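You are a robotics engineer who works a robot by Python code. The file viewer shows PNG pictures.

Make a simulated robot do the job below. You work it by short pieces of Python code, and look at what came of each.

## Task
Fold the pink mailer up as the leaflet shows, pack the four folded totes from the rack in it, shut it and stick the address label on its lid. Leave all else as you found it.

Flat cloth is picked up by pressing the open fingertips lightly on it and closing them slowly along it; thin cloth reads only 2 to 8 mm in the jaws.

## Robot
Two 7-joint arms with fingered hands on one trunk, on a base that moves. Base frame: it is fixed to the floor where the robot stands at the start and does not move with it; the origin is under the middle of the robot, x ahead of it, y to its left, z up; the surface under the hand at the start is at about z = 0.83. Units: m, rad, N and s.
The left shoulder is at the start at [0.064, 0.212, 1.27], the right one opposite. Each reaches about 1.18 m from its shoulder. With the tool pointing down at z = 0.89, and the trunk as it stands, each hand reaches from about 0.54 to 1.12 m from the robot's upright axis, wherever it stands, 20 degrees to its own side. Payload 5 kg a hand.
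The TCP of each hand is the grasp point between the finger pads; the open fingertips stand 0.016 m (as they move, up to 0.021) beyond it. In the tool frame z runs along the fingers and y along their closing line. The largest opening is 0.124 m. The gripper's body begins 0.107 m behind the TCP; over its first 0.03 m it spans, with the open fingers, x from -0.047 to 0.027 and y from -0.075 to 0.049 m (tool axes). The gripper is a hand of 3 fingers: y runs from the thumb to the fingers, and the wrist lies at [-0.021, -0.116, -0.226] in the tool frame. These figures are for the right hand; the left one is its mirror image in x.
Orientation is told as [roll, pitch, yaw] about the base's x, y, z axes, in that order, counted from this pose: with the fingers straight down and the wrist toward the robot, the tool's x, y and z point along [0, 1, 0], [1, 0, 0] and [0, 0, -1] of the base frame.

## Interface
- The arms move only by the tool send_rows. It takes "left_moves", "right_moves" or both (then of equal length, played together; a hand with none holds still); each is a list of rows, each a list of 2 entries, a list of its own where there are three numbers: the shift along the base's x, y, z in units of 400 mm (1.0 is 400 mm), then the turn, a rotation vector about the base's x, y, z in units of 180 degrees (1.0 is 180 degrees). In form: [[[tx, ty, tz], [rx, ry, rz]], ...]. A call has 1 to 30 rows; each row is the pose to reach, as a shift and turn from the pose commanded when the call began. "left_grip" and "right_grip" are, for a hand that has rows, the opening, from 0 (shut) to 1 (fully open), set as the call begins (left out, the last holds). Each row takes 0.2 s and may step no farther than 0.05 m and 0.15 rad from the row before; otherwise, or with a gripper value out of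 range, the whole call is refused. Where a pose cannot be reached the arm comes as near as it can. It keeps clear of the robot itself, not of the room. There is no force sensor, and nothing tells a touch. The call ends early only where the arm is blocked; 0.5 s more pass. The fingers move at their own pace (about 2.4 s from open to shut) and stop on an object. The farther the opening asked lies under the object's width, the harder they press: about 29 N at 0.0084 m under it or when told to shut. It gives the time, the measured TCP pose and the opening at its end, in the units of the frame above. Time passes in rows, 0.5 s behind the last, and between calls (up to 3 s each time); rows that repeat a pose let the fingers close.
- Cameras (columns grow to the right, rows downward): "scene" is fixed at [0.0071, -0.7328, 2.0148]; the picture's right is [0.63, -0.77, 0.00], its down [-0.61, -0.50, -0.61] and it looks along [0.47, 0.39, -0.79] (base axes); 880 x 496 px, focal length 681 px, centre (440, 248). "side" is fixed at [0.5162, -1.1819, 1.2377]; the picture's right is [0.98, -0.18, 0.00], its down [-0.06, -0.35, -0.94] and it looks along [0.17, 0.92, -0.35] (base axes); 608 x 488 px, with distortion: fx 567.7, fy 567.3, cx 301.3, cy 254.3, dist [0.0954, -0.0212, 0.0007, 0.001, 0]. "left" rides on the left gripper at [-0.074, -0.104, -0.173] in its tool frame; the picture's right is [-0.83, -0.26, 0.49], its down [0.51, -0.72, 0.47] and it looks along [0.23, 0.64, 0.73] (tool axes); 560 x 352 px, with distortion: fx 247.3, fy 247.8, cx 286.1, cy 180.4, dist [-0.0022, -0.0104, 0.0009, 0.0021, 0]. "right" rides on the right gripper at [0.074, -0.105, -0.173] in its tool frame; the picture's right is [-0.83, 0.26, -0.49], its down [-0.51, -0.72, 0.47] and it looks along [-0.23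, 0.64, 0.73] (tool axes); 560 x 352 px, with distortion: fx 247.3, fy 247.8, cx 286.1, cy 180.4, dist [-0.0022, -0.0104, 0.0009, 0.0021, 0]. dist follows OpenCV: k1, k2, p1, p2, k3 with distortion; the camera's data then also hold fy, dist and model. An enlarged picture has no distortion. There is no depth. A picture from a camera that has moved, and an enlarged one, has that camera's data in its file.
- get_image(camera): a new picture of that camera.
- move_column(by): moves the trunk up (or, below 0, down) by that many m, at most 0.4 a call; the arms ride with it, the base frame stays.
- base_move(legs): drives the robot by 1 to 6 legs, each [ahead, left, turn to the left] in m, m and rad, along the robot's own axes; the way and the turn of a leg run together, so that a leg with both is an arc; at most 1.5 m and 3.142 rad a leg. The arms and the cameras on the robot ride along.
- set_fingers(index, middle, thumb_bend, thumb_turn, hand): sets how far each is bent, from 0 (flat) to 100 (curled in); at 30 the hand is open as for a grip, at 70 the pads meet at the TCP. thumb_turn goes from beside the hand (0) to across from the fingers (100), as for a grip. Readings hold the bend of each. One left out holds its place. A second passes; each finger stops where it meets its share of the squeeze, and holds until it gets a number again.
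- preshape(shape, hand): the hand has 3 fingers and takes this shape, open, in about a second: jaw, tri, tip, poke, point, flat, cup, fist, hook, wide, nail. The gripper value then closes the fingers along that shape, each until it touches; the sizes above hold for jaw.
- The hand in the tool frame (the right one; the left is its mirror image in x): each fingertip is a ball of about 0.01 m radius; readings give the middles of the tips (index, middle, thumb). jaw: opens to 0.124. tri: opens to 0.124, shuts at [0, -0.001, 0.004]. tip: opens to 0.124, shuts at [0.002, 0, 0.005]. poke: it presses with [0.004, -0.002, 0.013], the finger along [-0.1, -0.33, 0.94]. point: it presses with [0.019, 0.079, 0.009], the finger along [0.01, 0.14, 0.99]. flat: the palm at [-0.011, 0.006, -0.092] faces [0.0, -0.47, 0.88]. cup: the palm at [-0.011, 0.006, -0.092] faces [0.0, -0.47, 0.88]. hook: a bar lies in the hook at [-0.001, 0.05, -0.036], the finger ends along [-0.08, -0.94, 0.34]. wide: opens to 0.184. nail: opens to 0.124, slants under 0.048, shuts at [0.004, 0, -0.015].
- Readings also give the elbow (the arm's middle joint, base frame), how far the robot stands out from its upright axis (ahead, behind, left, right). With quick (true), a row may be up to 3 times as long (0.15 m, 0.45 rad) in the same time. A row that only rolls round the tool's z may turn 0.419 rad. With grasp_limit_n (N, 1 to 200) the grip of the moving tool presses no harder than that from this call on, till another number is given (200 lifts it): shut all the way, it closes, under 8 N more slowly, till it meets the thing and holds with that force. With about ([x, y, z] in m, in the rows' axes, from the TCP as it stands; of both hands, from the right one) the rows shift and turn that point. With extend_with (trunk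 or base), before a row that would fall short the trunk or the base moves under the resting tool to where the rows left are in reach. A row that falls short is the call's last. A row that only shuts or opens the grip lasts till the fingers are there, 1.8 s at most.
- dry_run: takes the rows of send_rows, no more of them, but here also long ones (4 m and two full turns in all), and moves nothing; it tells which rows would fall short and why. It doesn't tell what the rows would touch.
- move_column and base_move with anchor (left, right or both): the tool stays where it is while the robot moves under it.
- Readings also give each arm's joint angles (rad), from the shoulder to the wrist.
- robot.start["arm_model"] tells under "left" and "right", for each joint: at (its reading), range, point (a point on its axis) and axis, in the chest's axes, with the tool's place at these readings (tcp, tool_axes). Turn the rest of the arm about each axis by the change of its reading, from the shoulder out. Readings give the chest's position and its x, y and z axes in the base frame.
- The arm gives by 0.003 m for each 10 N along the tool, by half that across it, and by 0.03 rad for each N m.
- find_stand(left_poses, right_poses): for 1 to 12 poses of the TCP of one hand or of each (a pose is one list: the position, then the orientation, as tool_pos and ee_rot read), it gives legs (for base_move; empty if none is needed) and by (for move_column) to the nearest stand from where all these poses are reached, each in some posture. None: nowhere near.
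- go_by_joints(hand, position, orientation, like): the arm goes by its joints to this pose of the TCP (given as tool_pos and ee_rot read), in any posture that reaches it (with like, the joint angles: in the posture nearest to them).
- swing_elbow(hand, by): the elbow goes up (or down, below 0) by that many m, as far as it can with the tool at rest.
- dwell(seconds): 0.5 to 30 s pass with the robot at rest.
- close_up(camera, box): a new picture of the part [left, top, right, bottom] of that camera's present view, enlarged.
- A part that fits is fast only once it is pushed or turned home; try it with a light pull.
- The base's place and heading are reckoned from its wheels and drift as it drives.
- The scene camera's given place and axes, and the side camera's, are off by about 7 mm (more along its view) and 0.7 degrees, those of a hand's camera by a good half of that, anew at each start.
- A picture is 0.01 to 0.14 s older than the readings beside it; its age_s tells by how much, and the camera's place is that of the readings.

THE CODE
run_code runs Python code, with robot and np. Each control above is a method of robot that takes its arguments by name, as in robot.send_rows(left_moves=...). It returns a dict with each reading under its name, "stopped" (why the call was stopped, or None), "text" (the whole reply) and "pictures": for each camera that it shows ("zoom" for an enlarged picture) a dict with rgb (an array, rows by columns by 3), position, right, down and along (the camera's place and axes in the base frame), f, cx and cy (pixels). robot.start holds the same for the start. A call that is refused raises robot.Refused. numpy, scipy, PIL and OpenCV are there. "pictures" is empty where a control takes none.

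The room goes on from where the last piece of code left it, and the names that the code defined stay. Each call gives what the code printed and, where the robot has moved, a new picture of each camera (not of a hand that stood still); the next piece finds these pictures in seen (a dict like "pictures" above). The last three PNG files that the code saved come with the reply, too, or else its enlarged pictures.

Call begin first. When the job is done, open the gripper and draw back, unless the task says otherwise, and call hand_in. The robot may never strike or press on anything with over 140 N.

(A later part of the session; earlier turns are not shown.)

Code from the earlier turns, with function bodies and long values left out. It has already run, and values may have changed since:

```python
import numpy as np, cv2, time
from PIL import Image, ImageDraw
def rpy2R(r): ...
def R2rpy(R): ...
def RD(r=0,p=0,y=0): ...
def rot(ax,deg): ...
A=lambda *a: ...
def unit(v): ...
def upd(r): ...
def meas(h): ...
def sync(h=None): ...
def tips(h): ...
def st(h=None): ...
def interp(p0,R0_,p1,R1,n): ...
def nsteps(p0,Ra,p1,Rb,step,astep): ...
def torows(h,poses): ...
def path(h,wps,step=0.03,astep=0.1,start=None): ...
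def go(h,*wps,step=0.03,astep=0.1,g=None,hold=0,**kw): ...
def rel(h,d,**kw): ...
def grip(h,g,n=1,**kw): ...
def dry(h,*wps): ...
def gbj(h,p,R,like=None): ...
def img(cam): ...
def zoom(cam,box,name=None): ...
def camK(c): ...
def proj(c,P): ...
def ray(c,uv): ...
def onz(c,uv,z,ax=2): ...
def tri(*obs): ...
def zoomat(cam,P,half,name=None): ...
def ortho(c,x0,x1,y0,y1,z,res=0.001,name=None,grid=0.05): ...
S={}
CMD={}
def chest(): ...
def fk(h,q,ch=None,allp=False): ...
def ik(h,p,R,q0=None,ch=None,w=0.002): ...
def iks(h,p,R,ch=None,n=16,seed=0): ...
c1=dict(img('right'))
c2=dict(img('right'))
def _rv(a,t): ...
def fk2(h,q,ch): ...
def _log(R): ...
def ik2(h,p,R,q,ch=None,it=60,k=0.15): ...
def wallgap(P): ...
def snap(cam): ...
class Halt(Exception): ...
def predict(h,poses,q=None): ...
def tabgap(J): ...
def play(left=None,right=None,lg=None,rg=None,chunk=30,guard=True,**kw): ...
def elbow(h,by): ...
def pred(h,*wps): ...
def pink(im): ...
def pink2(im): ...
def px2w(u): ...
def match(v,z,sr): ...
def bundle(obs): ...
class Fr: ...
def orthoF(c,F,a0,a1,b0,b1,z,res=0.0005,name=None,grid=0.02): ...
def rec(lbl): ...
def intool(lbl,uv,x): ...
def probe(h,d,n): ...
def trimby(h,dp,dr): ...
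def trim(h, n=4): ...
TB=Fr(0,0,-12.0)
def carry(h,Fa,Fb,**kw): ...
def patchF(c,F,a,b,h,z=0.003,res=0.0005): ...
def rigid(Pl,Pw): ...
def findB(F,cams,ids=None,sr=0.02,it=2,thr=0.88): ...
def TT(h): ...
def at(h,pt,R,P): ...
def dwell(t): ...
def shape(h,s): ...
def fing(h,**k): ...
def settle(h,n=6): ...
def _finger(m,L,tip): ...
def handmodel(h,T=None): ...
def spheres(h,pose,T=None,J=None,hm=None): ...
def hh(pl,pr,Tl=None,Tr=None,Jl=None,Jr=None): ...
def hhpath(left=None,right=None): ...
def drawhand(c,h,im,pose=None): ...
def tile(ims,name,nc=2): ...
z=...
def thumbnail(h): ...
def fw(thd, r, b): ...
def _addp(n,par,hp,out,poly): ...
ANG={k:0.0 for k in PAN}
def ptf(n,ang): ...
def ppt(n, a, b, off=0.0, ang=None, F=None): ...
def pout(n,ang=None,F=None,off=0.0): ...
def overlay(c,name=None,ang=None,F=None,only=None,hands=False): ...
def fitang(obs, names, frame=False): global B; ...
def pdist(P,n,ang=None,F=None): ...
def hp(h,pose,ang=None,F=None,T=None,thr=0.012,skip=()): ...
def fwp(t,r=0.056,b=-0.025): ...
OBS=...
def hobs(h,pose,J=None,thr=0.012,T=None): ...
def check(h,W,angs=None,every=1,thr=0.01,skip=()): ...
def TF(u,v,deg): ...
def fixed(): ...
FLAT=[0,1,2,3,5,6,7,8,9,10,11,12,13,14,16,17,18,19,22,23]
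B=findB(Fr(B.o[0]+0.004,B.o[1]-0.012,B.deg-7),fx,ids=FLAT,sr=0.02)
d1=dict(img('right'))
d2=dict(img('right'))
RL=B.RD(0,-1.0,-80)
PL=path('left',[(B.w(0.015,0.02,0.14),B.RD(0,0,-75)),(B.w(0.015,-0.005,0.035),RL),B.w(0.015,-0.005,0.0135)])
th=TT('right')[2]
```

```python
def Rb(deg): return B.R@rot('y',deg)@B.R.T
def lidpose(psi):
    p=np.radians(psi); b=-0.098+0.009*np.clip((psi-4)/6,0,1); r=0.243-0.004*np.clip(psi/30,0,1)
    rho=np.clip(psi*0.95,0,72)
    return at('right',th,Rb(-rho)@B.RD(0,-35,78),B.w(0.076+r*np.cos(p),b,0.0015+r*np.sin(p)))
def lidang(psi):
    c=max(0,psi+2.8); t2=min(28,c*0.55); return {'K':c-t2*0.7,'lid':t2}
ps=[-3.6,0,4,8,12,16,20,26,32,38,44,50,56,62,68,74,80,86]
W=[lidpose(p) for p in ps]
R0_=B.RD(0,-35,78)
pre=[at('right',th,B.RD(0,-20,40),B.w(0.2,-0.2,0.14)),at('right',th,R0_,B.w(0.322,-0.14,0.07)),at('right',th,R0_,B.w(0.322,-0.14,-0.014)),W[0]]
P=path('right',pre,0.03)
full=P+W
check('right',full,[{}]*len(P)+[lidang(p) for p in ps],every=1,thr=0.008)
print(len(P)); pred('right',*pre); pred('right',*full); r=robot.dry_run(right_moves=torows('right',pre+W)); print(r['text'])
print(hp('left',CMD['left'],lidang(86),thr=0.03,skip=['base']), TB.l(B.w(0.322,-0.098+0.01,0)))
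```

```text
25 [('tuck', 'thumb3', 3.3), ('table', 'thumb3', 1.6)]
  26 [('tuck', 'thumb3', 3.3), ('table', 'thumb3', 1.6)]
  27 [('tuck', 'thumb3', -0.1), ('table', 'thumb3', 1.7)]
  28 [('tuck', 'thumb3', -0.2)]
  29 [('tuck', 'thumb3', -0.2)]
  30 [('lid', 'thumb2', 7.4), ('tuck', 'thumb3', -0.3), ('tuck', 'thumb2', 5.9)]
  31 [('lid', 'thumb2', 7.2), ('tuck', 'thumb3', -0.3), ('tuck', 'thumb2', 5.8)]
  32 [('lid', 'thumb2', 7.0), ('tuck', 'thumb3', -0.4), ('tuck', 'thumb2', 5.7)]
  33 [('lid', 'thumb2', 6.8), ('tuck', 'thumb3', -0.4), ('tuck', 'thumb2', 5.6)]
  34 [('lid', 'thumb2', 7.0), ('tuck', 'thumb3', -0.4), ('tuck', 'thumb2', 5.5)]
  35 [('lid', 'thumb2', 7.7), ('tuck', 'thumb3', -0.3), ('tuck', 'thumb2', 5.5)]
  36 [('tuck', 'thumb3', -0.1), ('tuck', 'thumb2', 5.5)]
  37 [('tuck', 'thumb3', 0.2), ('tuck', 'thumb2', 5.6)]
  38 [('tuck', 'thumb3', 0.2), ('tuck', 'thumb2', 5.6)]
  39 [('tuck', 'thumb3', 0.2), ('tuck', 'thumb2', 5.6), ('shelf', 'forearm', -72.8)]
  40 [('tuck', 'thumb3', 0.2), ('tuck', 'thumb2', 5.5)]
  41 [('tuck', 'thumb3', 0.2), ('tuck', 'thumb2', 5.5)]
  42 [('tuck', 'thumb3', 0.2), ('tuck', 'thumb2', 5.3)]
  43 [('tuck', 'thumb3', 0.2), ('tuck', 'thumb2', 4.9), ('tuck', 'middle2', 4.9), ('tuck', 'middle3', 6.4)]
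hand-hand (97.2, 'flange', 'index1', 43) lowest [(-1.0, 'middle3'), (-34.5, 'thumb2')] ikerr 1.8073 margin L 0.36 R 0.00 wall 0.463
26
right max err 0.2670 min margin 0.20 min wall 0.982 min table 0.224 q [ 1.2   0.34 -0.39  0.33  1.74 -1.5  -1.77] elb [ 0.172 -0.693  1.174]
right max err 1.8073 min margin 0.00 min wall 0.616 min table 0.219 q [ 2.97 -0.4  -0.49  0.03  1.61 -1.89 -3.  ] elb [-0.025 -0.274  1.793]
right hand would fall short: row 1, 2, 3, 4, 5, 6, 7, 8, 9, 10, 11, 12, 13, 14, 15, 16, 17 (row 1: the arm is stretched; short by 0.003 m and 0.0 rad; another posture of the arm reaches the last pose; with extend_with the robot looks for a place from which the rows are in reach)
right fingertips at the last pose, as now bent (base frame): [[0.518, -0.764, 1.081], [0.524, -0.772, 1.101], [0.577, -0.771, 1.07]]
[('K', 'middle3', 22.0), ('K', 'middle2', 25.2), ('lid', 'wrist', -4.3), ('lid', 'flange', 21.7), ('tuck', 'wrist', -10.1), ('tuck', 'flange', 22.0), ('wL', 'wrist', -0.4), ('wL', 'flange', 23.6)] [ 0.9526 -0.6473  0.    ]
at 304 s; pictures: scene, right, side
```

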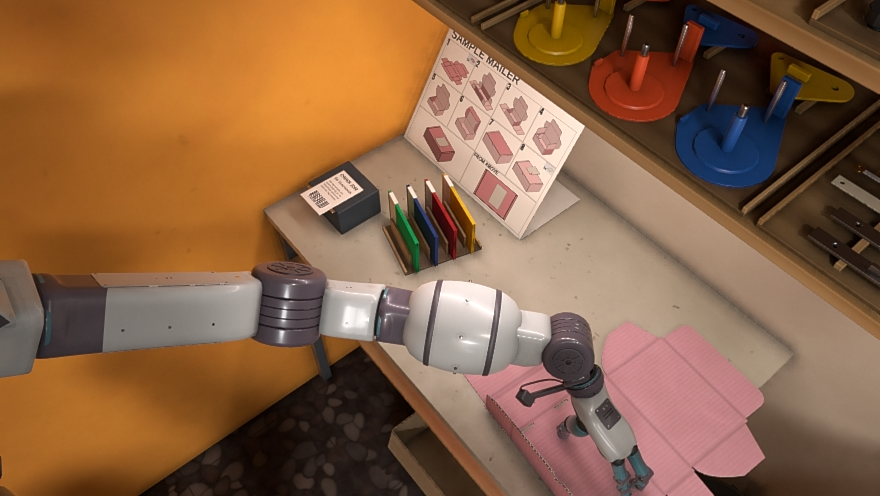

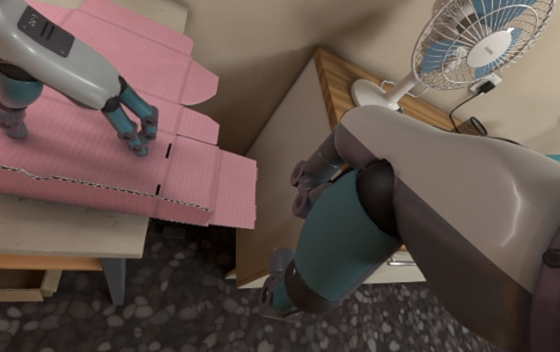

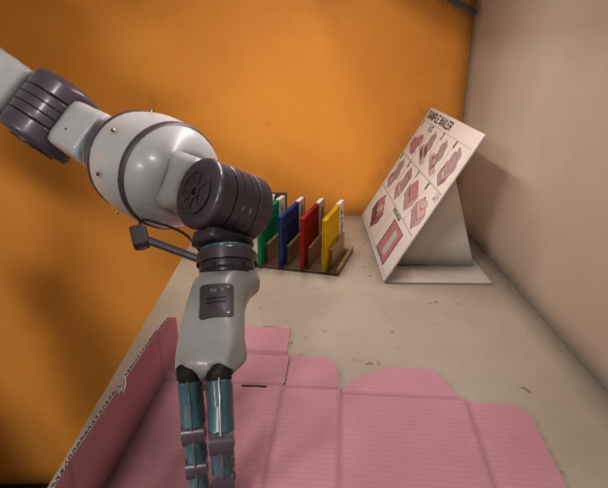

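```python
go('left',CMD['left'][0]+A(0,0,0.05)); go('left',(B.w(-0.10,0.05,0.22),B.RD(0,0,-55)))
go('right',(B.w(-0.17,-0.20,0.22),B.RD(0,0,15)))
print(wallgap(S['left_elbow']))
r=upd(robot.base_move(legs=[[0.16,0,0]])); print(r['stopped'],S['robot x, y, heading']); sync()
r=upd(robot.move_column(by=-0.07)); print(r['stopped'],S['chest position']); sync(); st(); print(wallgap(S['left_elbow']))
hv=[dict(img('left')),dict(img('right'))]
Bh=findB(B,hv,ids=FLAT); Bf=findB(B,fixed(),ids=FLAT); Image.new('RGB',(8,8)).save('n.png')
```

```text
0.31334720000000005
None [0.0133, -0.2785, -0.264]
None [0.0521, -0.2869, 1.3038]
left pos [ 0.5821 -0.6256  0.9822] rpy [  0.1  -0.3 -70.3] gap 0.118 err mm [0. 0. 0.] deg [0. 0. 0.] bend [30.0, 30.0, 30.0, 97.0]
   q [1.222, 0.192, -0.922, 1.847, 0.745, -1.478, 0.218] elb [0.4996, -0.1247, 0.9977] tips [[0.5992, -0.6952, 0.979], [0.6199, -0.6885, 0.9771], [0.5579, -0.5575, 0.9795]]
right pos [ 0.4503 -0.8501  0.9816] rpy [-0.7 -0.3 -0.1] gap 0.0451 err mm [0. 0. 0.] deg [0. 0. 0.] bend [100.0, 100.0, 46.0, 98.0]
   q [0.36, 1.698, -0.279, 2.157, 1.189, -0.654, 0.51] elb [-0.074, -0.9662, 1.3472] tips [[0.4432, -0.8401, 1.0516], [0.441, -0.8631, 1.0523], [0.417, -0.8469, 0.9975]]
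0.35679360000000004
Fr(0.5092,-0.6600,-15.29) u,v [ 0.6353 -0.5397] used [2, 3, 7, 8, 10, 12, 14, 17, 19, 0, 2, 3, 6, 7, 8, 9, 10, 11, 14, 16, 17, 18, 19, 23] res [0.3, 0.7, 1.6, 1.1, 0.3, 2.3, 1.3, 0.3, 0.8, 0.4, 0.5, 0.5, 1.6, 0.7, 0.4, 0.4, 1.2, 0.4, 1.4, 1.2, 0.9, 0.4, 1.6, 1.1]
Fr(0.5097,-0.6613,-15.30) u,v [ 0.6361 -0.5408] used [0, 5, 6, 8, 11, 13, 17, 18, 22, 23, 0, 1, 5, 7, 9, 13, 16, 18, 22] res [0.1, 0.5, 0.7, 0.7, 0.1, 0.1, 0.7, 0.1, 0.5, 0.7, 0.1, 1.0, 0.0, 1.5, 1.5, 0.4, 0.6, 1.5, 0.5]
at 314 s; pictures: scene, right, left, side, n.png
```

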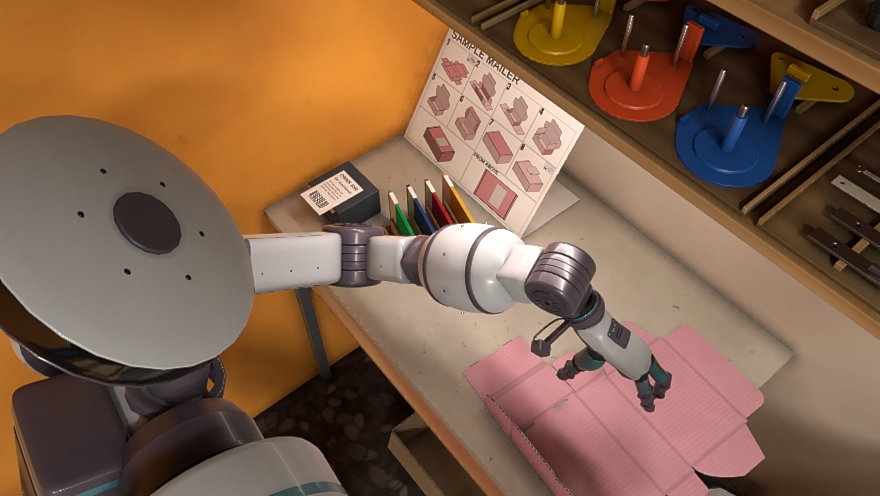

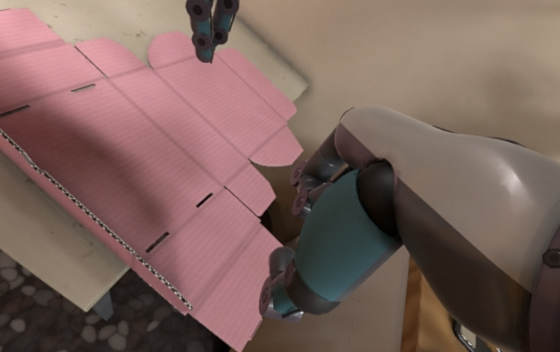

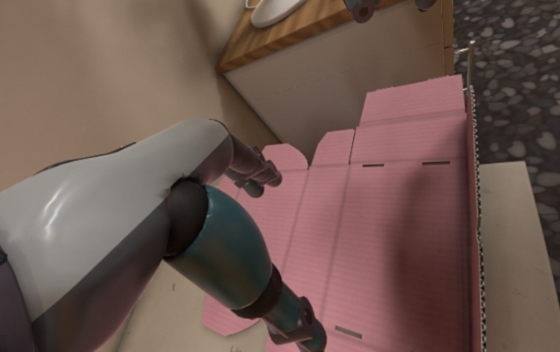

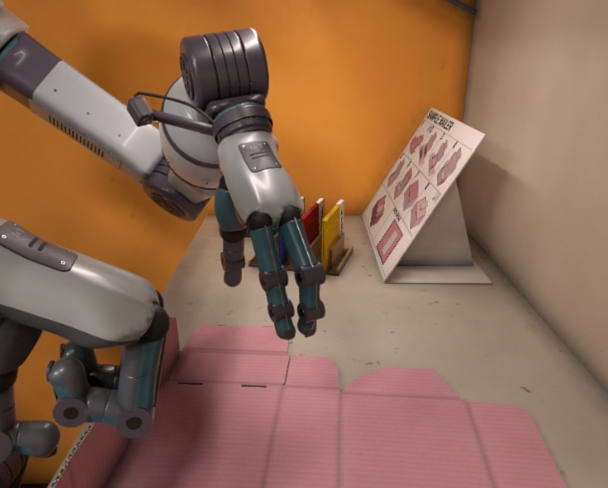

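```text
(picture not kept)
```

```python
s=open('lib6.py').read()
s=s.replace("""N.append('forearm')
""","""N.append('forearm')
        for t in np.linspace(0,1,4): P.append(J[4]+(J[3]-J[4])*t); Rr.append(0.055+0.025*t); N.append('elbow')
        for t in np.linspace(0.2,0.8,4): P.append(J[3]+(J[2]-J[3])*t); Rr.append(0.06); N.append('upperarm')
""")
open('lib6.py','w').write(s); exec(s)
B=Fr(0.5094,-0.6605,-15.3)
elbow('left',0.09); trim('left',2)
RL=B.RD(0,-1.0,-66)
PL=path('left',[(B.w(0.008,-0.01,0.035),RL),B.w(0.008,-0.01,0.0135)])
check('left',PL,every=2,thr=0.03,skip=['base'])
play(left=PL[:-1]); go('left',PL[-1],step=0.005); st('left')
trim('right',2)
W=[lidpose(p) for p in ps]
pre=[at('right',th,B.RD(0,-20,40),B.w(0.16,-0.2,0.14)),at('right',th,R0_,B.w(0.322,-0.14,0.07)),at('right',th,R0_,B.w(0.322,-0.14,-0.014)),at('right',th,R0_,B.w(0.320,-0.101,-0.014))]
P=path('right',pre,0.03); full=P+W
check('right',full,[{}]*len(P)+[lidang(p) for p in ps],every=1,thr=0.03,skip=['tuck','lid','wR'])
pred('right',*pre); pred('right',*full); r=robot.dry_run(right_moves=torows('right',pre+W)); print(r['text'])
print(hp('left',CMD['left'],lidang(86),thr=0.03,skip=['base']))
```

```text
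left elbow [0.5535, -0.0853, 1.0766] wall 0.307 None
trim left [-0.4 -2.4 -2.6] [ 0.04  0.05 -0.  ]
  4 [('K', 'middle3', 26.9), ('table', 'middle3', 20.3)]
hand-hand (121.4, 'palm', 'index1', 4) lowest [(-1.2, 'middle3'), (157.5, 'thumb3')] ikerr 0.0 margin L 0.64 R 0.35 wall 0.314
left pos [ 0.5139 -0.6708  0.8475] rpy [  0.2  -1.7 -81.5] gap 0.1225 err mm [-0.6  1.5  4.5] deg [-0.6 -0.3 -0.2] bend [30.0, 30.0, 33.0, 97.0]
   q [1.281, 0.243, -1.297, 1.752, 0.796, -1.091, 0.229] elb [0.5135, -0.1068, 1.0115] tips [[0.5171, -0.7425, 0.8459], [0.5388, -0.7399, 0.8441], [0.5035, -0.5994, 0.8431]]
trim right [-0.3 -2.   0.2] [ 0.06 -0.    0.  ]
  18 [('table', 'thumb3', 23.4)]
  19 [('table', 'thumb3', 3.9)]
  20 [('table', 'thumb3', 0.8)]
  21 [('table', 'thumb3', 1.0)]
  22 [('table', 'thumb3', 11.1)]
  23 [('table', 'thumb3', 24.5)]
  24 [('shelf', 'forearm', -79.6)]
hand-hand (97.6, 'flange', 'index1', 37) lowest [(-0.4, 'middle3'), (-34.5, 'thumb2')] ikerr 1.9093 margin L 0.64 R 0.00 wall 0.341
right max err 0.0515 min margin 0.00 min wall 0.993 min table 0.125 q [ 1.53  0.35 -0.44  0.03  1.81 -1.59 -1.96] elb [ 0.389 -0.752  1.14 ]
right max err 1.9093 min margin 0.00 min wall 0.625 min table 0.124 q [ 2.97 -0.4  -0.62  0.03  1.6  -2.01 -3.  ] elb [ 0.263 -0.35   1.679]
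right hand would fall short: row 2, 3, 4, 5, 6, 7 (row 2: joint 4 at its end (1 is at the shoulder); short by 0.013 m and 0.052 rad; another posture of the arm reaches the last pose; with extend_with the robot looks for a place from which the rows are in reach)
right fingertips at the last pose, as now bent (base frame): [[0.516, -0.762, 1.08], [0.522, -0.77, 1.1], [0.575, -0.77, 1.069]]
[('K', 'middle3', 13.9), ('K', 'middle2', 15.4), ('K', 'middle1', 26.8), ('tuck', 'wrist', 25.0), ('oR', 'index3', 28.5)]
at 320 s; pictures: scene, left, side
```

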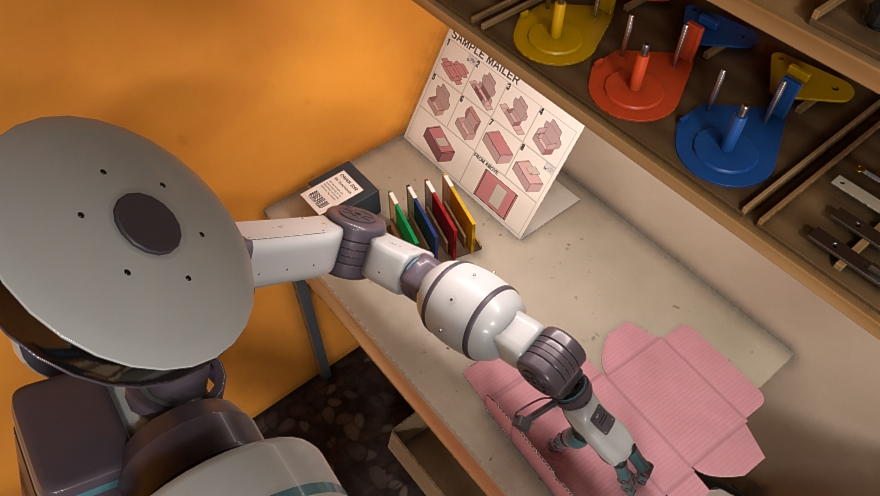

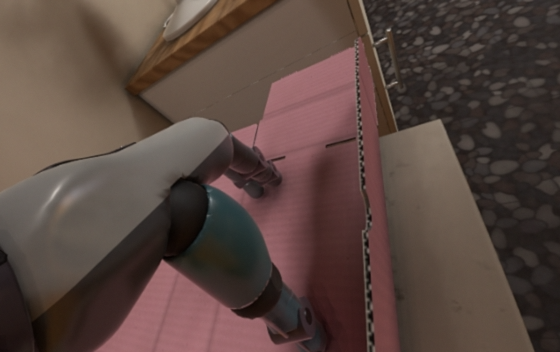

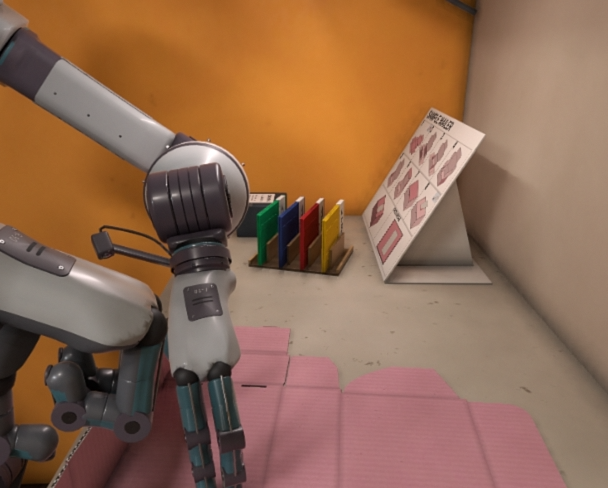

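```python
def lidpose(psi):
    p=np.radians(psi); b=-0.100+0.010*np.clip((psi-4)/6,0,1); r=0.246-0.004*np.clip(psi/30,0,1)
    rho=np.clip(18+psi*0.7,18,72)
    return at('right',th,Rb(-rho)@B.RD(0,-35,65),B.w(0.076+r*np.cos(p),b,0.0015+r*np.sin(p)))
W=[lidpose(p) for p in ps]; R0_=W[0][1]
pre=[at('right',th,B.RD(0,-20,35),B.w(0.16,-0.2,0.14)),at('right',th,R0_,B.w(0.322,-0.14,0.07)),at('right',th,R0_,B.w(0.322,-0.135,-0.014)),at('right',th,R0_,B.w(0.322,-0.101,-0.014))]
P=path('right',pre,0.03); full=P+W
check('right',full,[{}]*len(P)+[lidang(p) for p in ps],every=1,thr=0.012)
pred('right',*pre); pred('right',*full); r=robot.dry_run(right_moves=torows('right',pre+W)); print(r['text'])
```

```text
17 [('wR', 'thumb1', 9.2)]
  18 [('tuck', 'thumb3', 11.0), ('wR', 'thumb1', 3.8), ('wR', 'thumb2', 8.8)]
  19 [('tuck', 'thumb3', 3.5), ('tuck', 'index2', 11.0), ('wR', 'thumb1', -1.5), ('wR', 'thumb2', 3.5), ('table', 'thumb3', 4.0)]
  20 [('tuck', 'thumb3', 3.4), ('tuck', 'index2', 11.0), ('wR', 'thumb1', -2.3), ('wR', 'thumb2', 2.7), ('table', 'thumb3', 3.0)]
  21 [('tuck', 'thumb3', 0.0), ('wR', 'thumb1', 1.0), ('wR', 'thumb2', 5.6), ('table', 'thumb3', 3.1)]
  22 [('tuck', 'thumb3', 0.0), ('wR', 'thumb1', 1.6), ('wR', 'thumb2', 5.8)]
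  23 [('lid', 'thumb2', 7.5), ('tuck', 'thumb3', 0.0), ('tuck', 'thumb2', 9.5), ('wR', 'thumb1', 0.6), ('wR', 'thumb2', 4.0)]
  24 [('lid', 'thumb2', 4.3), ('lid', 'thumb1', 10.7), ('tuck', 'thumb3', -0.0), ('tuck', 'thumb2', 6.3), ('wR', 'thumb1', 0.5), ('wR', 'thumb2', 3.3)]
  25 [('lid', 'thumb2', 4.1), ('lid', 'thumb1', 11.1), ('tuck', 'thumb3', -0.0), ('tuck', 'thumb2', 6.1), ('wR', 'thumb1', 1.4), ('wR', 'thumb2', 3.4)]
  26 [('lid', 'thumb2', 4.0), ('lid', 'thumb1', 11.4), ('tuck', 'thumb3', -0.0), ('tuck', 'thumb2', 5.8), ('wR', 'thumb1', 2.3), ('wR', 'thumb2', 3.7)]
  27 [('lid', 'thumb2', 3.6), ('lid', 'thumb3', 11.8), ('lid', 'thumb1', 12.0), ('tuck', 'thumb3', -0.1), ('tuck', 'thumb2', 5.6), ('wR', 'thumb1', 3.8), ('wR', 'thumb2', 4.3)]
  28 [('lid', 'thumb2', 3.6), ('lid', 'thumb3', 11.6), ('tuck', 'thumb3', 0.0), ('tuck', 'thumb2', 5.3), ('wR', 'thumb2', 5.2), ('wR', 'thumb1', 5.5)]
  29 [('lid', 'thumb2', 4.0), ('lid', 'thumb3', 11.9), ('tuck', 'thumb3', 0.2), ('tuck', 'thumb2', 5.2), ('wR', 'thumb2', 6.5), ('wR', 'thumb1', 7.6)]
  30 [('lid', 'thumb2', 4.6), ('tuck', 'thumb3', 0.5), ('tuck', 'thumb2', 5.0), ('wR', 'thumb2', 8.0), ('wR', 'thumb1', 9.8)]
  31 [('lid', 'thumb2', 5.2), ('tuck', 'thumb3', 0.7), ('tuck', 'thumb2', 4.9), ('wR', 'thumb2', 9.2), ('wR', 'thumb1', 11.6)]
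  32 [('lid', 'thumb2', 5.2), ('tuck', 'thumb3', 0.7), ('tuck', 'thumb2', 4.7), ('wR', 'thumb2', 9.6)]
  33 [('lid', 'thumb2', 5.2), ('lid', 'thumb3', 11.7), ('tuck', 'thumb3', 0.7), ('tuck', 'thumb2', 4.5), ('tuck', 'middle2', 11.5), ('wR', 'thumb2', 9.8)]
  34 [('lid', 'thumb2', 5.3), ('lid', 'thumb3', 11.3), ('tuck', 'thumb3', 0.7), ('tuck', 'thumb2', 4.2), ('tuck', 'middle2', 10.7), ('wR', 'thumb2', 9.9)]
  35 [('lid', 'thumb2', 5.4), ('lid', 'thumb3', 11.0), ('tuck', 'thumb3', 0.7), ('tuck', 'thumb2', 4.0), ('tuck', 'middle2', 9.9), ('tuck', 'middle3', 11.4), ('wR', 'thumb2', 10.1)]
  36 [('lid', 'thumb2', 5.4), ('lid', 'thumb3', 10.2), ('tuck', 'thumb3', 0.7), ('tuck', 'thumb2', 3.6), ('tuck', 'middle2', 8.1), ('tuck', 'middle3', 9.6), ('tuck', 'middle1', 11.5), ('wR', 'thumb2', 10.5)]
  37 [('lid', 'thumb2', 5.1), ('lid', 'thumb3', 9.1), ('tuck', 'thumb3', 0.7), ('tuck', 'thumb2', 2.9), ('tuck', 'middle2', 4.9), ('tuck', 'middle3', 6.4), ('tuck', 'middle1', 7.8), ('wR', 'thumb2', 10.6)]
hand-hand (86.3, 'middle1', 'forearm', 20) lowest [(-0.4, 'middle3'), (-37.4, 'thumb2')] ikerr 0.0 margin L 0.64 R 0.42 wall 0.341
right max err 0.0000 min margin 0.42 min wall 1.039 min table 0.086 q [ 1.16  0.45 -0.25  0.64  1.94 -1.26 -1.96] elb [ 0.282 -0.776  1.013]
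right max err 0.0000 min margin 0.42 min wall 1.039 min table 0.086 q [ 0.47  0.49  0.28  1.85  2.19 -1.14 -2.3 ] elb [ 0.024 -0.743  0.885]
every row is in reach
right fingertips at the last pose, as now bent (base frame): [[0.516, -0.761, 1.081], [0.52, -0.774, 1.1], [0.575, -0.771, 1.072]]
at 320 s; pictures: scene, side
```

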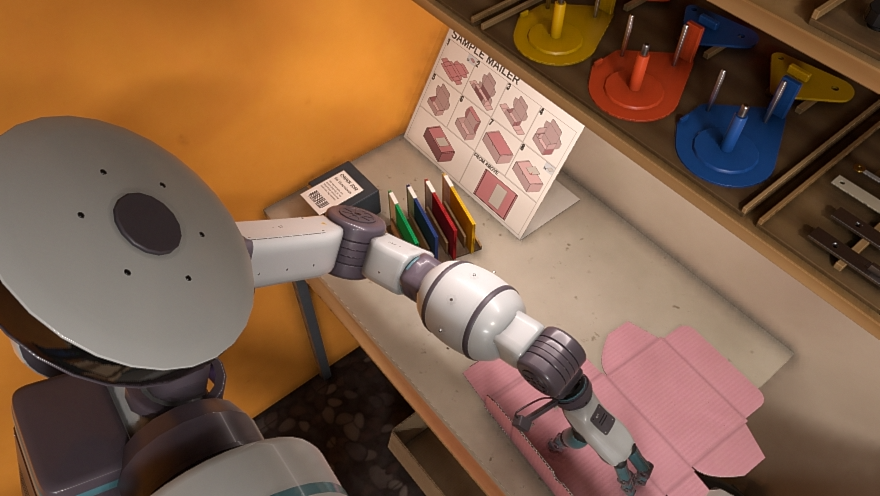

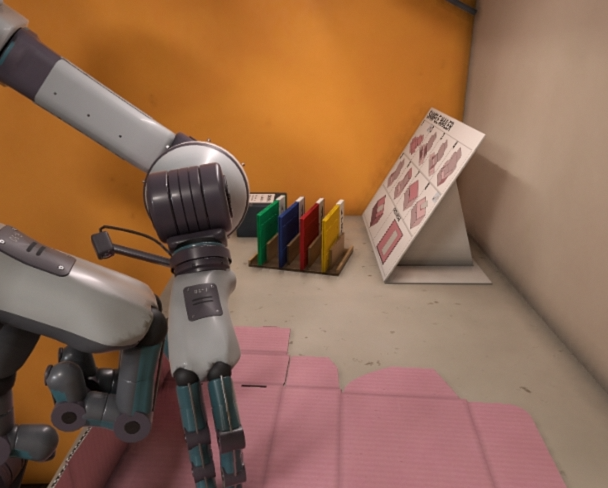

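```python
s=open('lib7.py').read()
s=s.replace("def hp(h,pose,ang=None,F=None,T=None,thr=0.012,skip=()):\n    P,r,N=spheres(h,pose,T)","def hp(h,pose,ang=None,F=None,T=None,thr=0.012,skip=(),J=None):\n    P,r,N=spheres(h,pose,T,J)")
_A=dict(ANG); open('lib7.py','w').write(s); exec(s); ANG.update(_A)
lib9=r'''
def check(h,W,angs=None,thr=0.01,skip=(),**kw):
    o=predict(h,W); best={}
    for i in range(len(W)):
        for a,b,d in hp(h,W[i],angs[i] if angs else None,thr=thr,skip=skip,J=o[i][3])+hobs(h,W[i],o[i][3],thr=thr):
            if (a,b) not in best or d<best[a,b][0]: best[a,b]=(d,i)
    print(' near:',', '.join('%s/%s %.0f@%d'%(a,b,d,i) for (a,b),(d,i) in sorted(best.items(),key=lambda x:x[1])),'| n',len(W))
    return hhpath(**{h:W})
'''
open('lib9.py','w').write(lib9); exec(lib9)
def lidpose(psi):
    p=np.radians(psi); b=-0.099+0.009*np.clip((psi-4)/6,0,1); r=0.255-0.004*np.clip(psi/30,0,1)
    rho=np.clip(18+psi*0.7,18,76)
    return at('right',th,Rb(-rho)@B.RD(0,-35,65),B.w(0.076+r*np.cos(p),b,0.0015+r*np.sin(p)))
ps[0]=-3.5; W=[lidpose(p) for p in ps]; R0_=W[0][1]
pre=[at('right',th,B.RD(0,-20,35),B.w(0.16,-0.2,0.14)),at('right',th,R0_,B.w(0.331,-0.135,0.07)),at('right',th,R0_,B.w(0.331,-0.128,-0.014)),at('right',th,R0_,B.w(0.331,-0.100,-0.014))]
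P=path('right',pre,0.03); full=P+W
check('right',full,[{}]*len(P)+[lidang(p) for p in ps],thr=0.03,skip=['tuck','lid'])
go('right',*pre[:2]); st('right')
```

```text
near: table/thumb3 2@19, wR/thumb1 6@19, wR/thumb2 11@19, wR/thumb3 23@36, wR/index2 23@18, wR/index3 25@18, table/index2 28@17 | n 37
hand-hand (83.9, 'middle1', 'forearm', 19) lowest [(-0.4, 'middle3'), (-37.4, 'thumb2')] ikerr 0.0 margin L 0.64 R 0.41 wall 0.341
right pos [ 0.8161 -0.8503  0.9095] rpy [-21.5 -40.7  63.3] gap 0.0451 err mm [-0.1  1.1 -1.1] deg [0.1 0.1 0.2] bend [100.0, 100.0, 46.0, 98.0]
   q [1.204, 0.515, -0.253, 0.728, 1.932, -1.295, -1.827] elb [0.2781, -0.8035, 1.0383] tips [[0.765, -0.8755, 0.9521], [0.7807, -0.8917, 0.9574], [0.793, -0.877, 0.8984]]
at 324 s; pictures: scene, right, left, side
```

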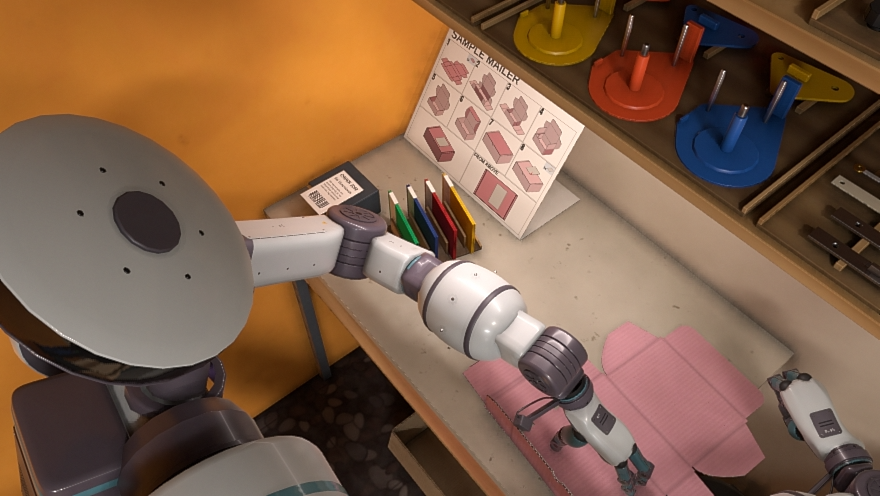

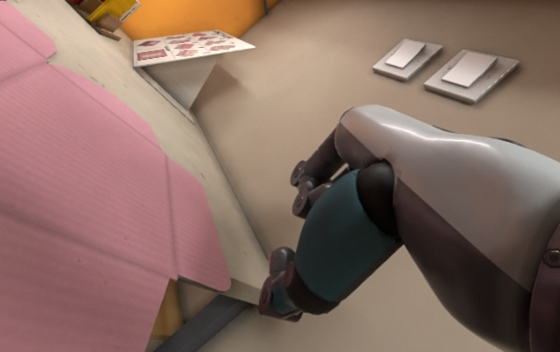

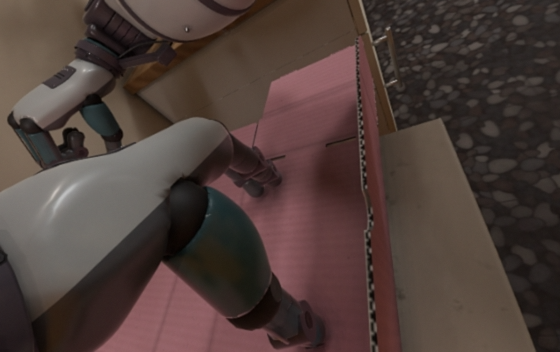

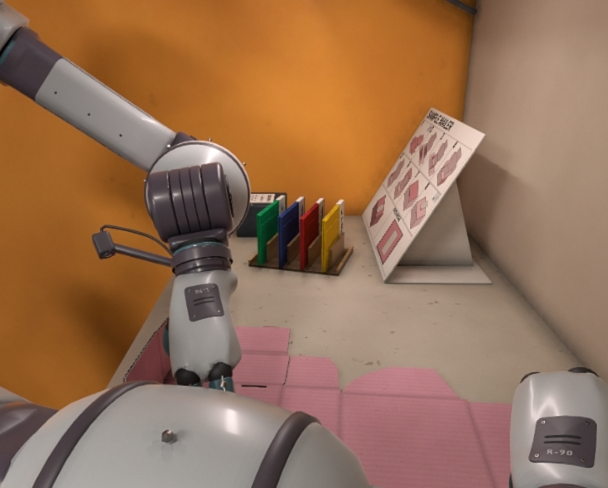

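```python
go('right',*pre[2:],step=0.012); i1=img('right')['rgb']
go('right',*W[:8],step=0.008); st('right')
z=zoom('scene',[480,230,880,496]); tile([i1,overlay(z,ang=lidang(26),only=['K','lid','tuck'])],'a.png')
```

```text
Traceback (most recent call last):
  File "code65", line 2, in <module>
    go('right',*pre[2:],step=0.012); i1=img('right')['rgb']
    ~~^^^^^^^^^^^^^^^^^^^^^^^^^^^^^
Halt: right forearm low 0.086
at 324 s; pictures: none, as the robot has not moved
```

```python
s=open('lib4.py').read()
old=s[s.index("            tg=min(tabgap"):s.index("            if k=='left':")]
new="""            for i in list(range(0,len(o),2))+[len(o)-1]:
                bad=[x for x in hobs(k,P[k][i],o[i][3],thr=0.012,only=('forearm','elbow','upperarm','wrist','flange','cam','palm'))]
                if bad: raise Halt('%s arm too near at row %d: %s'%(k,i,bad))
            if max(x[1] for x in o)>0.01: print('WARN my IK falls short',round(max(x[1] for x in o),3))
"""
s=s.replace(old,new); open('lib4.py','w').write(s); exec(s)
lib9+=r'''
def hobs(h,pose,J=None,thr=0.012,T=None,only=None):
    P,r,N=spheres(h,pose,T,J)
    if only: m=np.array([n in only for n in N]); P,r,N=P[m],r[m],[n for n in N if n in only]
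    Q=TB.l(P); out=[]
    for k,(lo,hi) in OBS.items():
        d=np.linalg.norm(np.maximum(0,np.maximum(np.array(lo)-Q,Q-np.array(hi))),axis=1)-r; i=d.argmin()
        if d[i]<thr: out.append((k,N[i],round(float(d[i])*1000,1)))
    return out
'''
open('lib9.py','w').write(lib9); exec(lib9)
go('right',*pre[2:],step=0.012); i1=img('right')['rgb']
go('right',*W[:8],step=0.008); st('right')
z=zoom('scene',[480,230,880,496]); tile([i1,overlay(z,ang=lidang(26),only=['K','lid','tuck'])],'a.png')
```

```text
right pos [ 0.7949 -0.7997  0.9555] rpy [-45.8 -41.9  79.4] gap 0.0454 err mm [-1.2 -0.4 -1.1] deg [0.  0.1 0.2] bend [100.0, 100.0, 45.0, 98.0]
   q [0.983, 0.527, -0.148, 1.124, 2.012, -1.152, -1.969] elb [0.2097, -0.7959, 0.9743] tips [[0.7331, -0.822, 0.9826], [0.7462, -0.8375, 0.9937], [0.7763, -0.8286, 0.9399]]
at 333 s; pictures: scene, right, side, a.png
```

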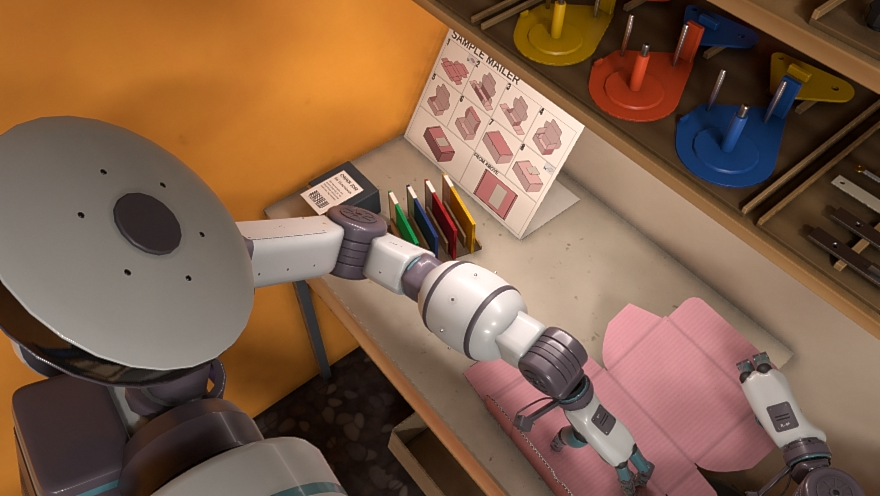

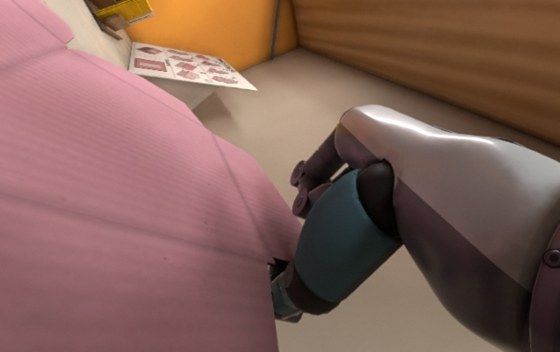

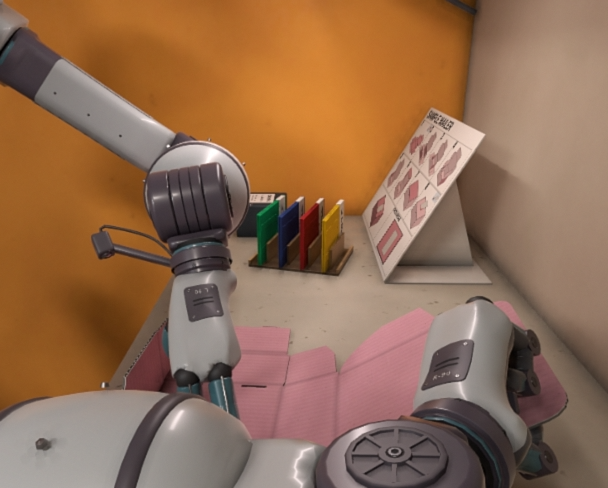

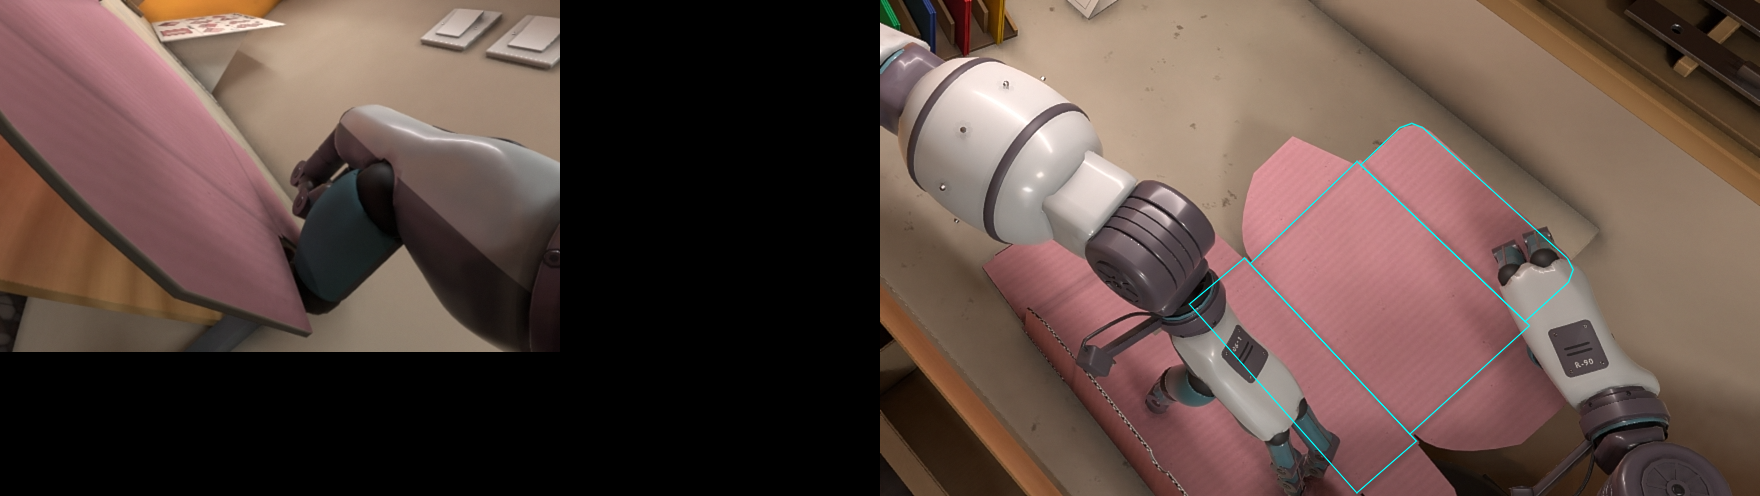

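```python
check('right',W[8:],[lidang(p) for p in ps[8:]],thr=0.03,skip=['tuck','lid'])
go('right',*W[8:15],step=0.01); st('right')
z=zoom('scene',[440,230,840,496]); overlay(z,'a.png',ang=lidang(68),only=['K','lid','tuck','eKL','wL']);
```

```text
near: wR/thumb1 12@0, wR/thumb2 14@0, wR/thumb3 23@9 | n 10
hand-hand (108.1, 'flange', 'index1', 9) lowest [(0.1, 'middle3'), (91.7, 'cam')] ikerr 0.0 margin L 0.64 R 0.64 wall 0.341
right pos [ 0.6594 -0.7612  1.082 ] rpy [-81.5 -33.6 101.6] gap 0.0454 err mm [-0.7  0.9 -0.6] deg [-0.   0.3  0. ] bend [100.0, 100.0, 45.0, 98.0]
   q [0.641, 0.527, 0.152, 1.67, 2.143, -1.122, -2.22] elb [0.0868, -0.7708, 0.9076] tips [[0.5913, -0.7816, 1.0794], [0.5972, -0.7951, 1.0972], [0.6493, -0.7924, 1.0633]]
at 340 s; pictures: scene, right, side, a.png
```

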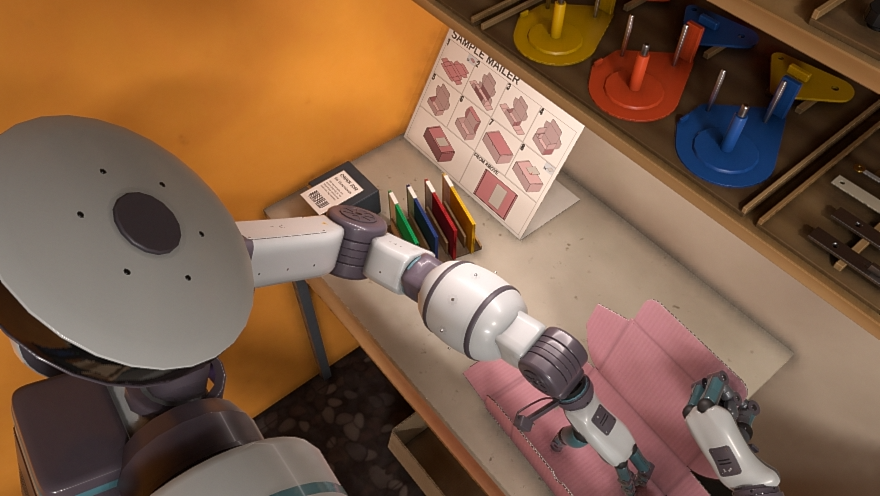

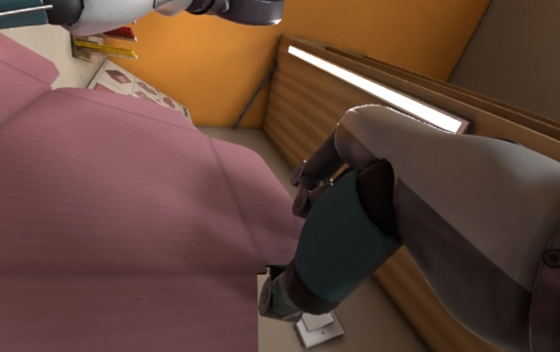

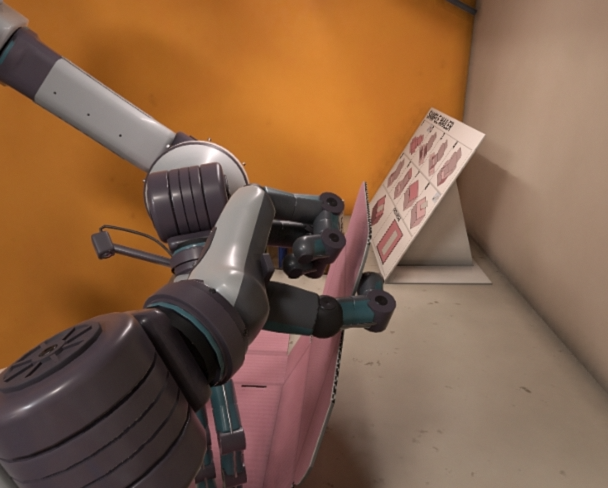

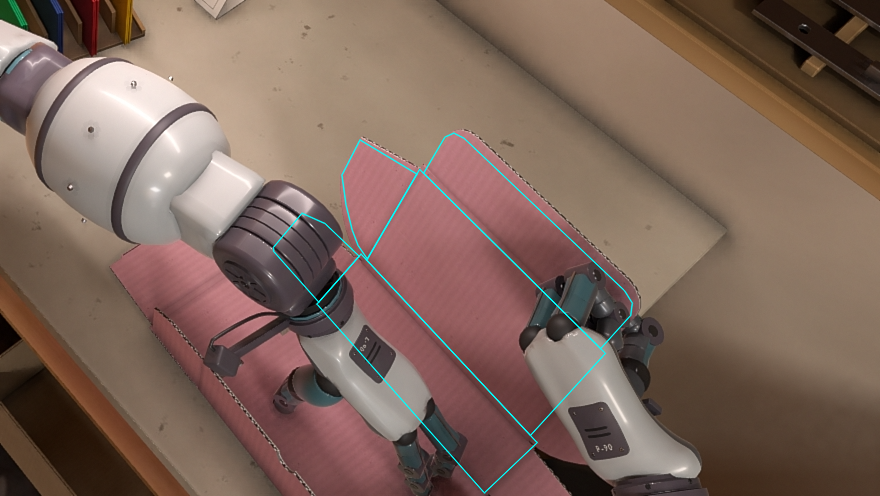

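```python
def lidpose(psi):
    p=np.radians(psi); b=-0.099+0.009*np.clip((psi-4)/6,0,1); r=0.255-0.004*np.clip(psi/30,0,1)
    rho=max(18+psi*0.7,psi-1)
    return at('right',th,Rb(-rho)@B.RD(0,-35,65),B.w(0.076+r*np.cos(p),b,0.0015+r*np.sin(p)))
p2=[72,76,80,84,88,90]; W2=[lidpose(p) for p in p2]
check('right',W2,[lidang(p) for p in p2],thr=0.03,skip=['tuck','lid']); print(hp('left',CMD['left'],lidang(90),thr=0.03,skip=['base']))
go('right',*W2,step=0.01); z1=zoom('scene',[440,230,840,496]); s1=img('side')
go('right',*[lidpose(p) for p in range(84,30,-6)],step=0.015); z2=zoom('scene',[440,230,840,496]); s2=img('side')
tile([overlay(z1,ang=lidang(90),only=['K','lid','tuck','eKL','wL']),overlay(z2,ang={'K':35,'lid':0},only=['K','lid','tuck','eKL','wL'])],'a.png',1)
```

```text
near: wR/thumb2 19@0, wR/thumb1 20@0, wR/thumb3 25@0 | n 6
hand-hand (97.0, 'flange', 'index1', 5) lowest [(0.1, 'middle3'), (94.5, 'cam')] ikerr 0.0 margin L 0.64 R 0.40 wall 0.341
[('K', 'middle3', 13.4), ('K', 'middle2', 13.6), ('K', 'middle1', 23.0), ('lid', 'wrist', 16.1), ('lid', 'middle1', 27.7), ('lid', 'middle2', 28.7), ('lid', 'palm', 29.6), ('tuck', 'wrist', 8.4), ('wL', 'wrist', 19.7), ('oR', 'index3', 28.5)]
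at 349 s; pictures: scene, right, side, a.png
```

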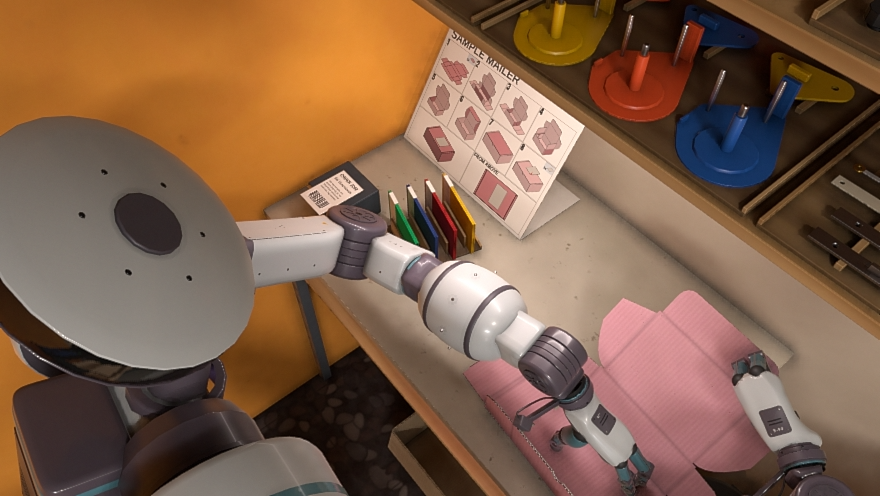

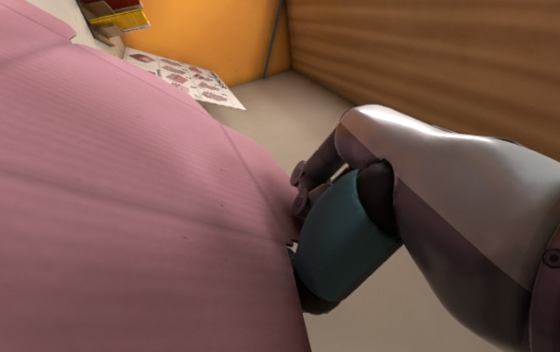

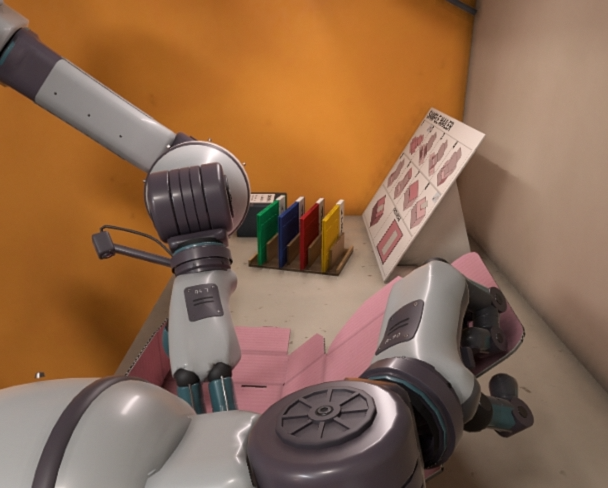

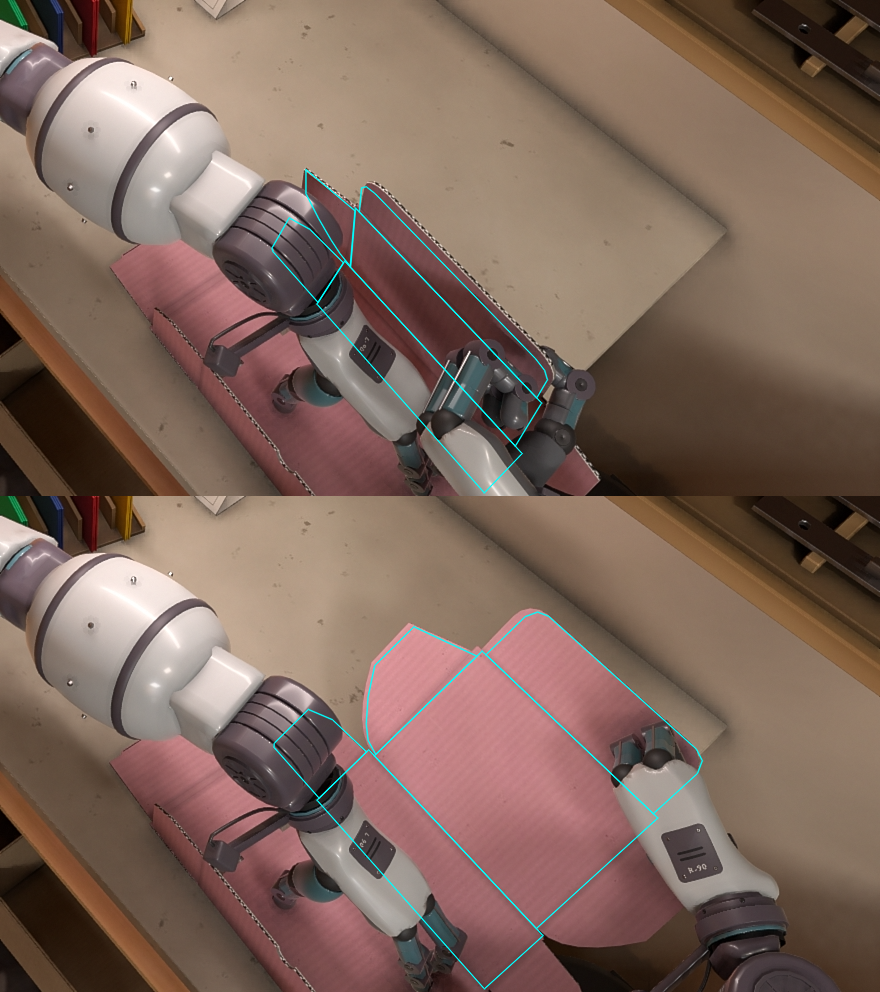

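```python
go('right',lidpose(40)); rel('right',B.R@A(0,-0.09,0),step=0.015)
go('right',(B.w(0.10,-0.25,0.20),B.RD(0,-20,40)),(B.w(-0.12,-0.18,0.17),B.RD(0,0,10)))
zs_=zoom('scene',[440,230,840,496]); zd_=img('side')
overlay(zs_,'a.png',ang={'K':35,'lid':0},only=['base']); st('right')
```

```text
right pos [ 0.3454 -0.8003  0.9995] rpy [ 0.4  0.  -5.5] gap 0.045 err mm [-0.8  2.2  0. ] deg [ 0.4 -0.  -0.2] bend [100.0, 100.0, 45.0, 98.0]
   q [-0.244, 1.075, 0.658, 2.431, 1.073, -1.243, 0.356] elb [-0.1906, -0.8893, 1.1117] tips [[0.3396, -0.7911, 1.0698], [0.3353, -0.8138, 1.07], [0.3129, -0.7945, 1.0154]]
at 358 s; pictures: scene, right, side, a.png
```

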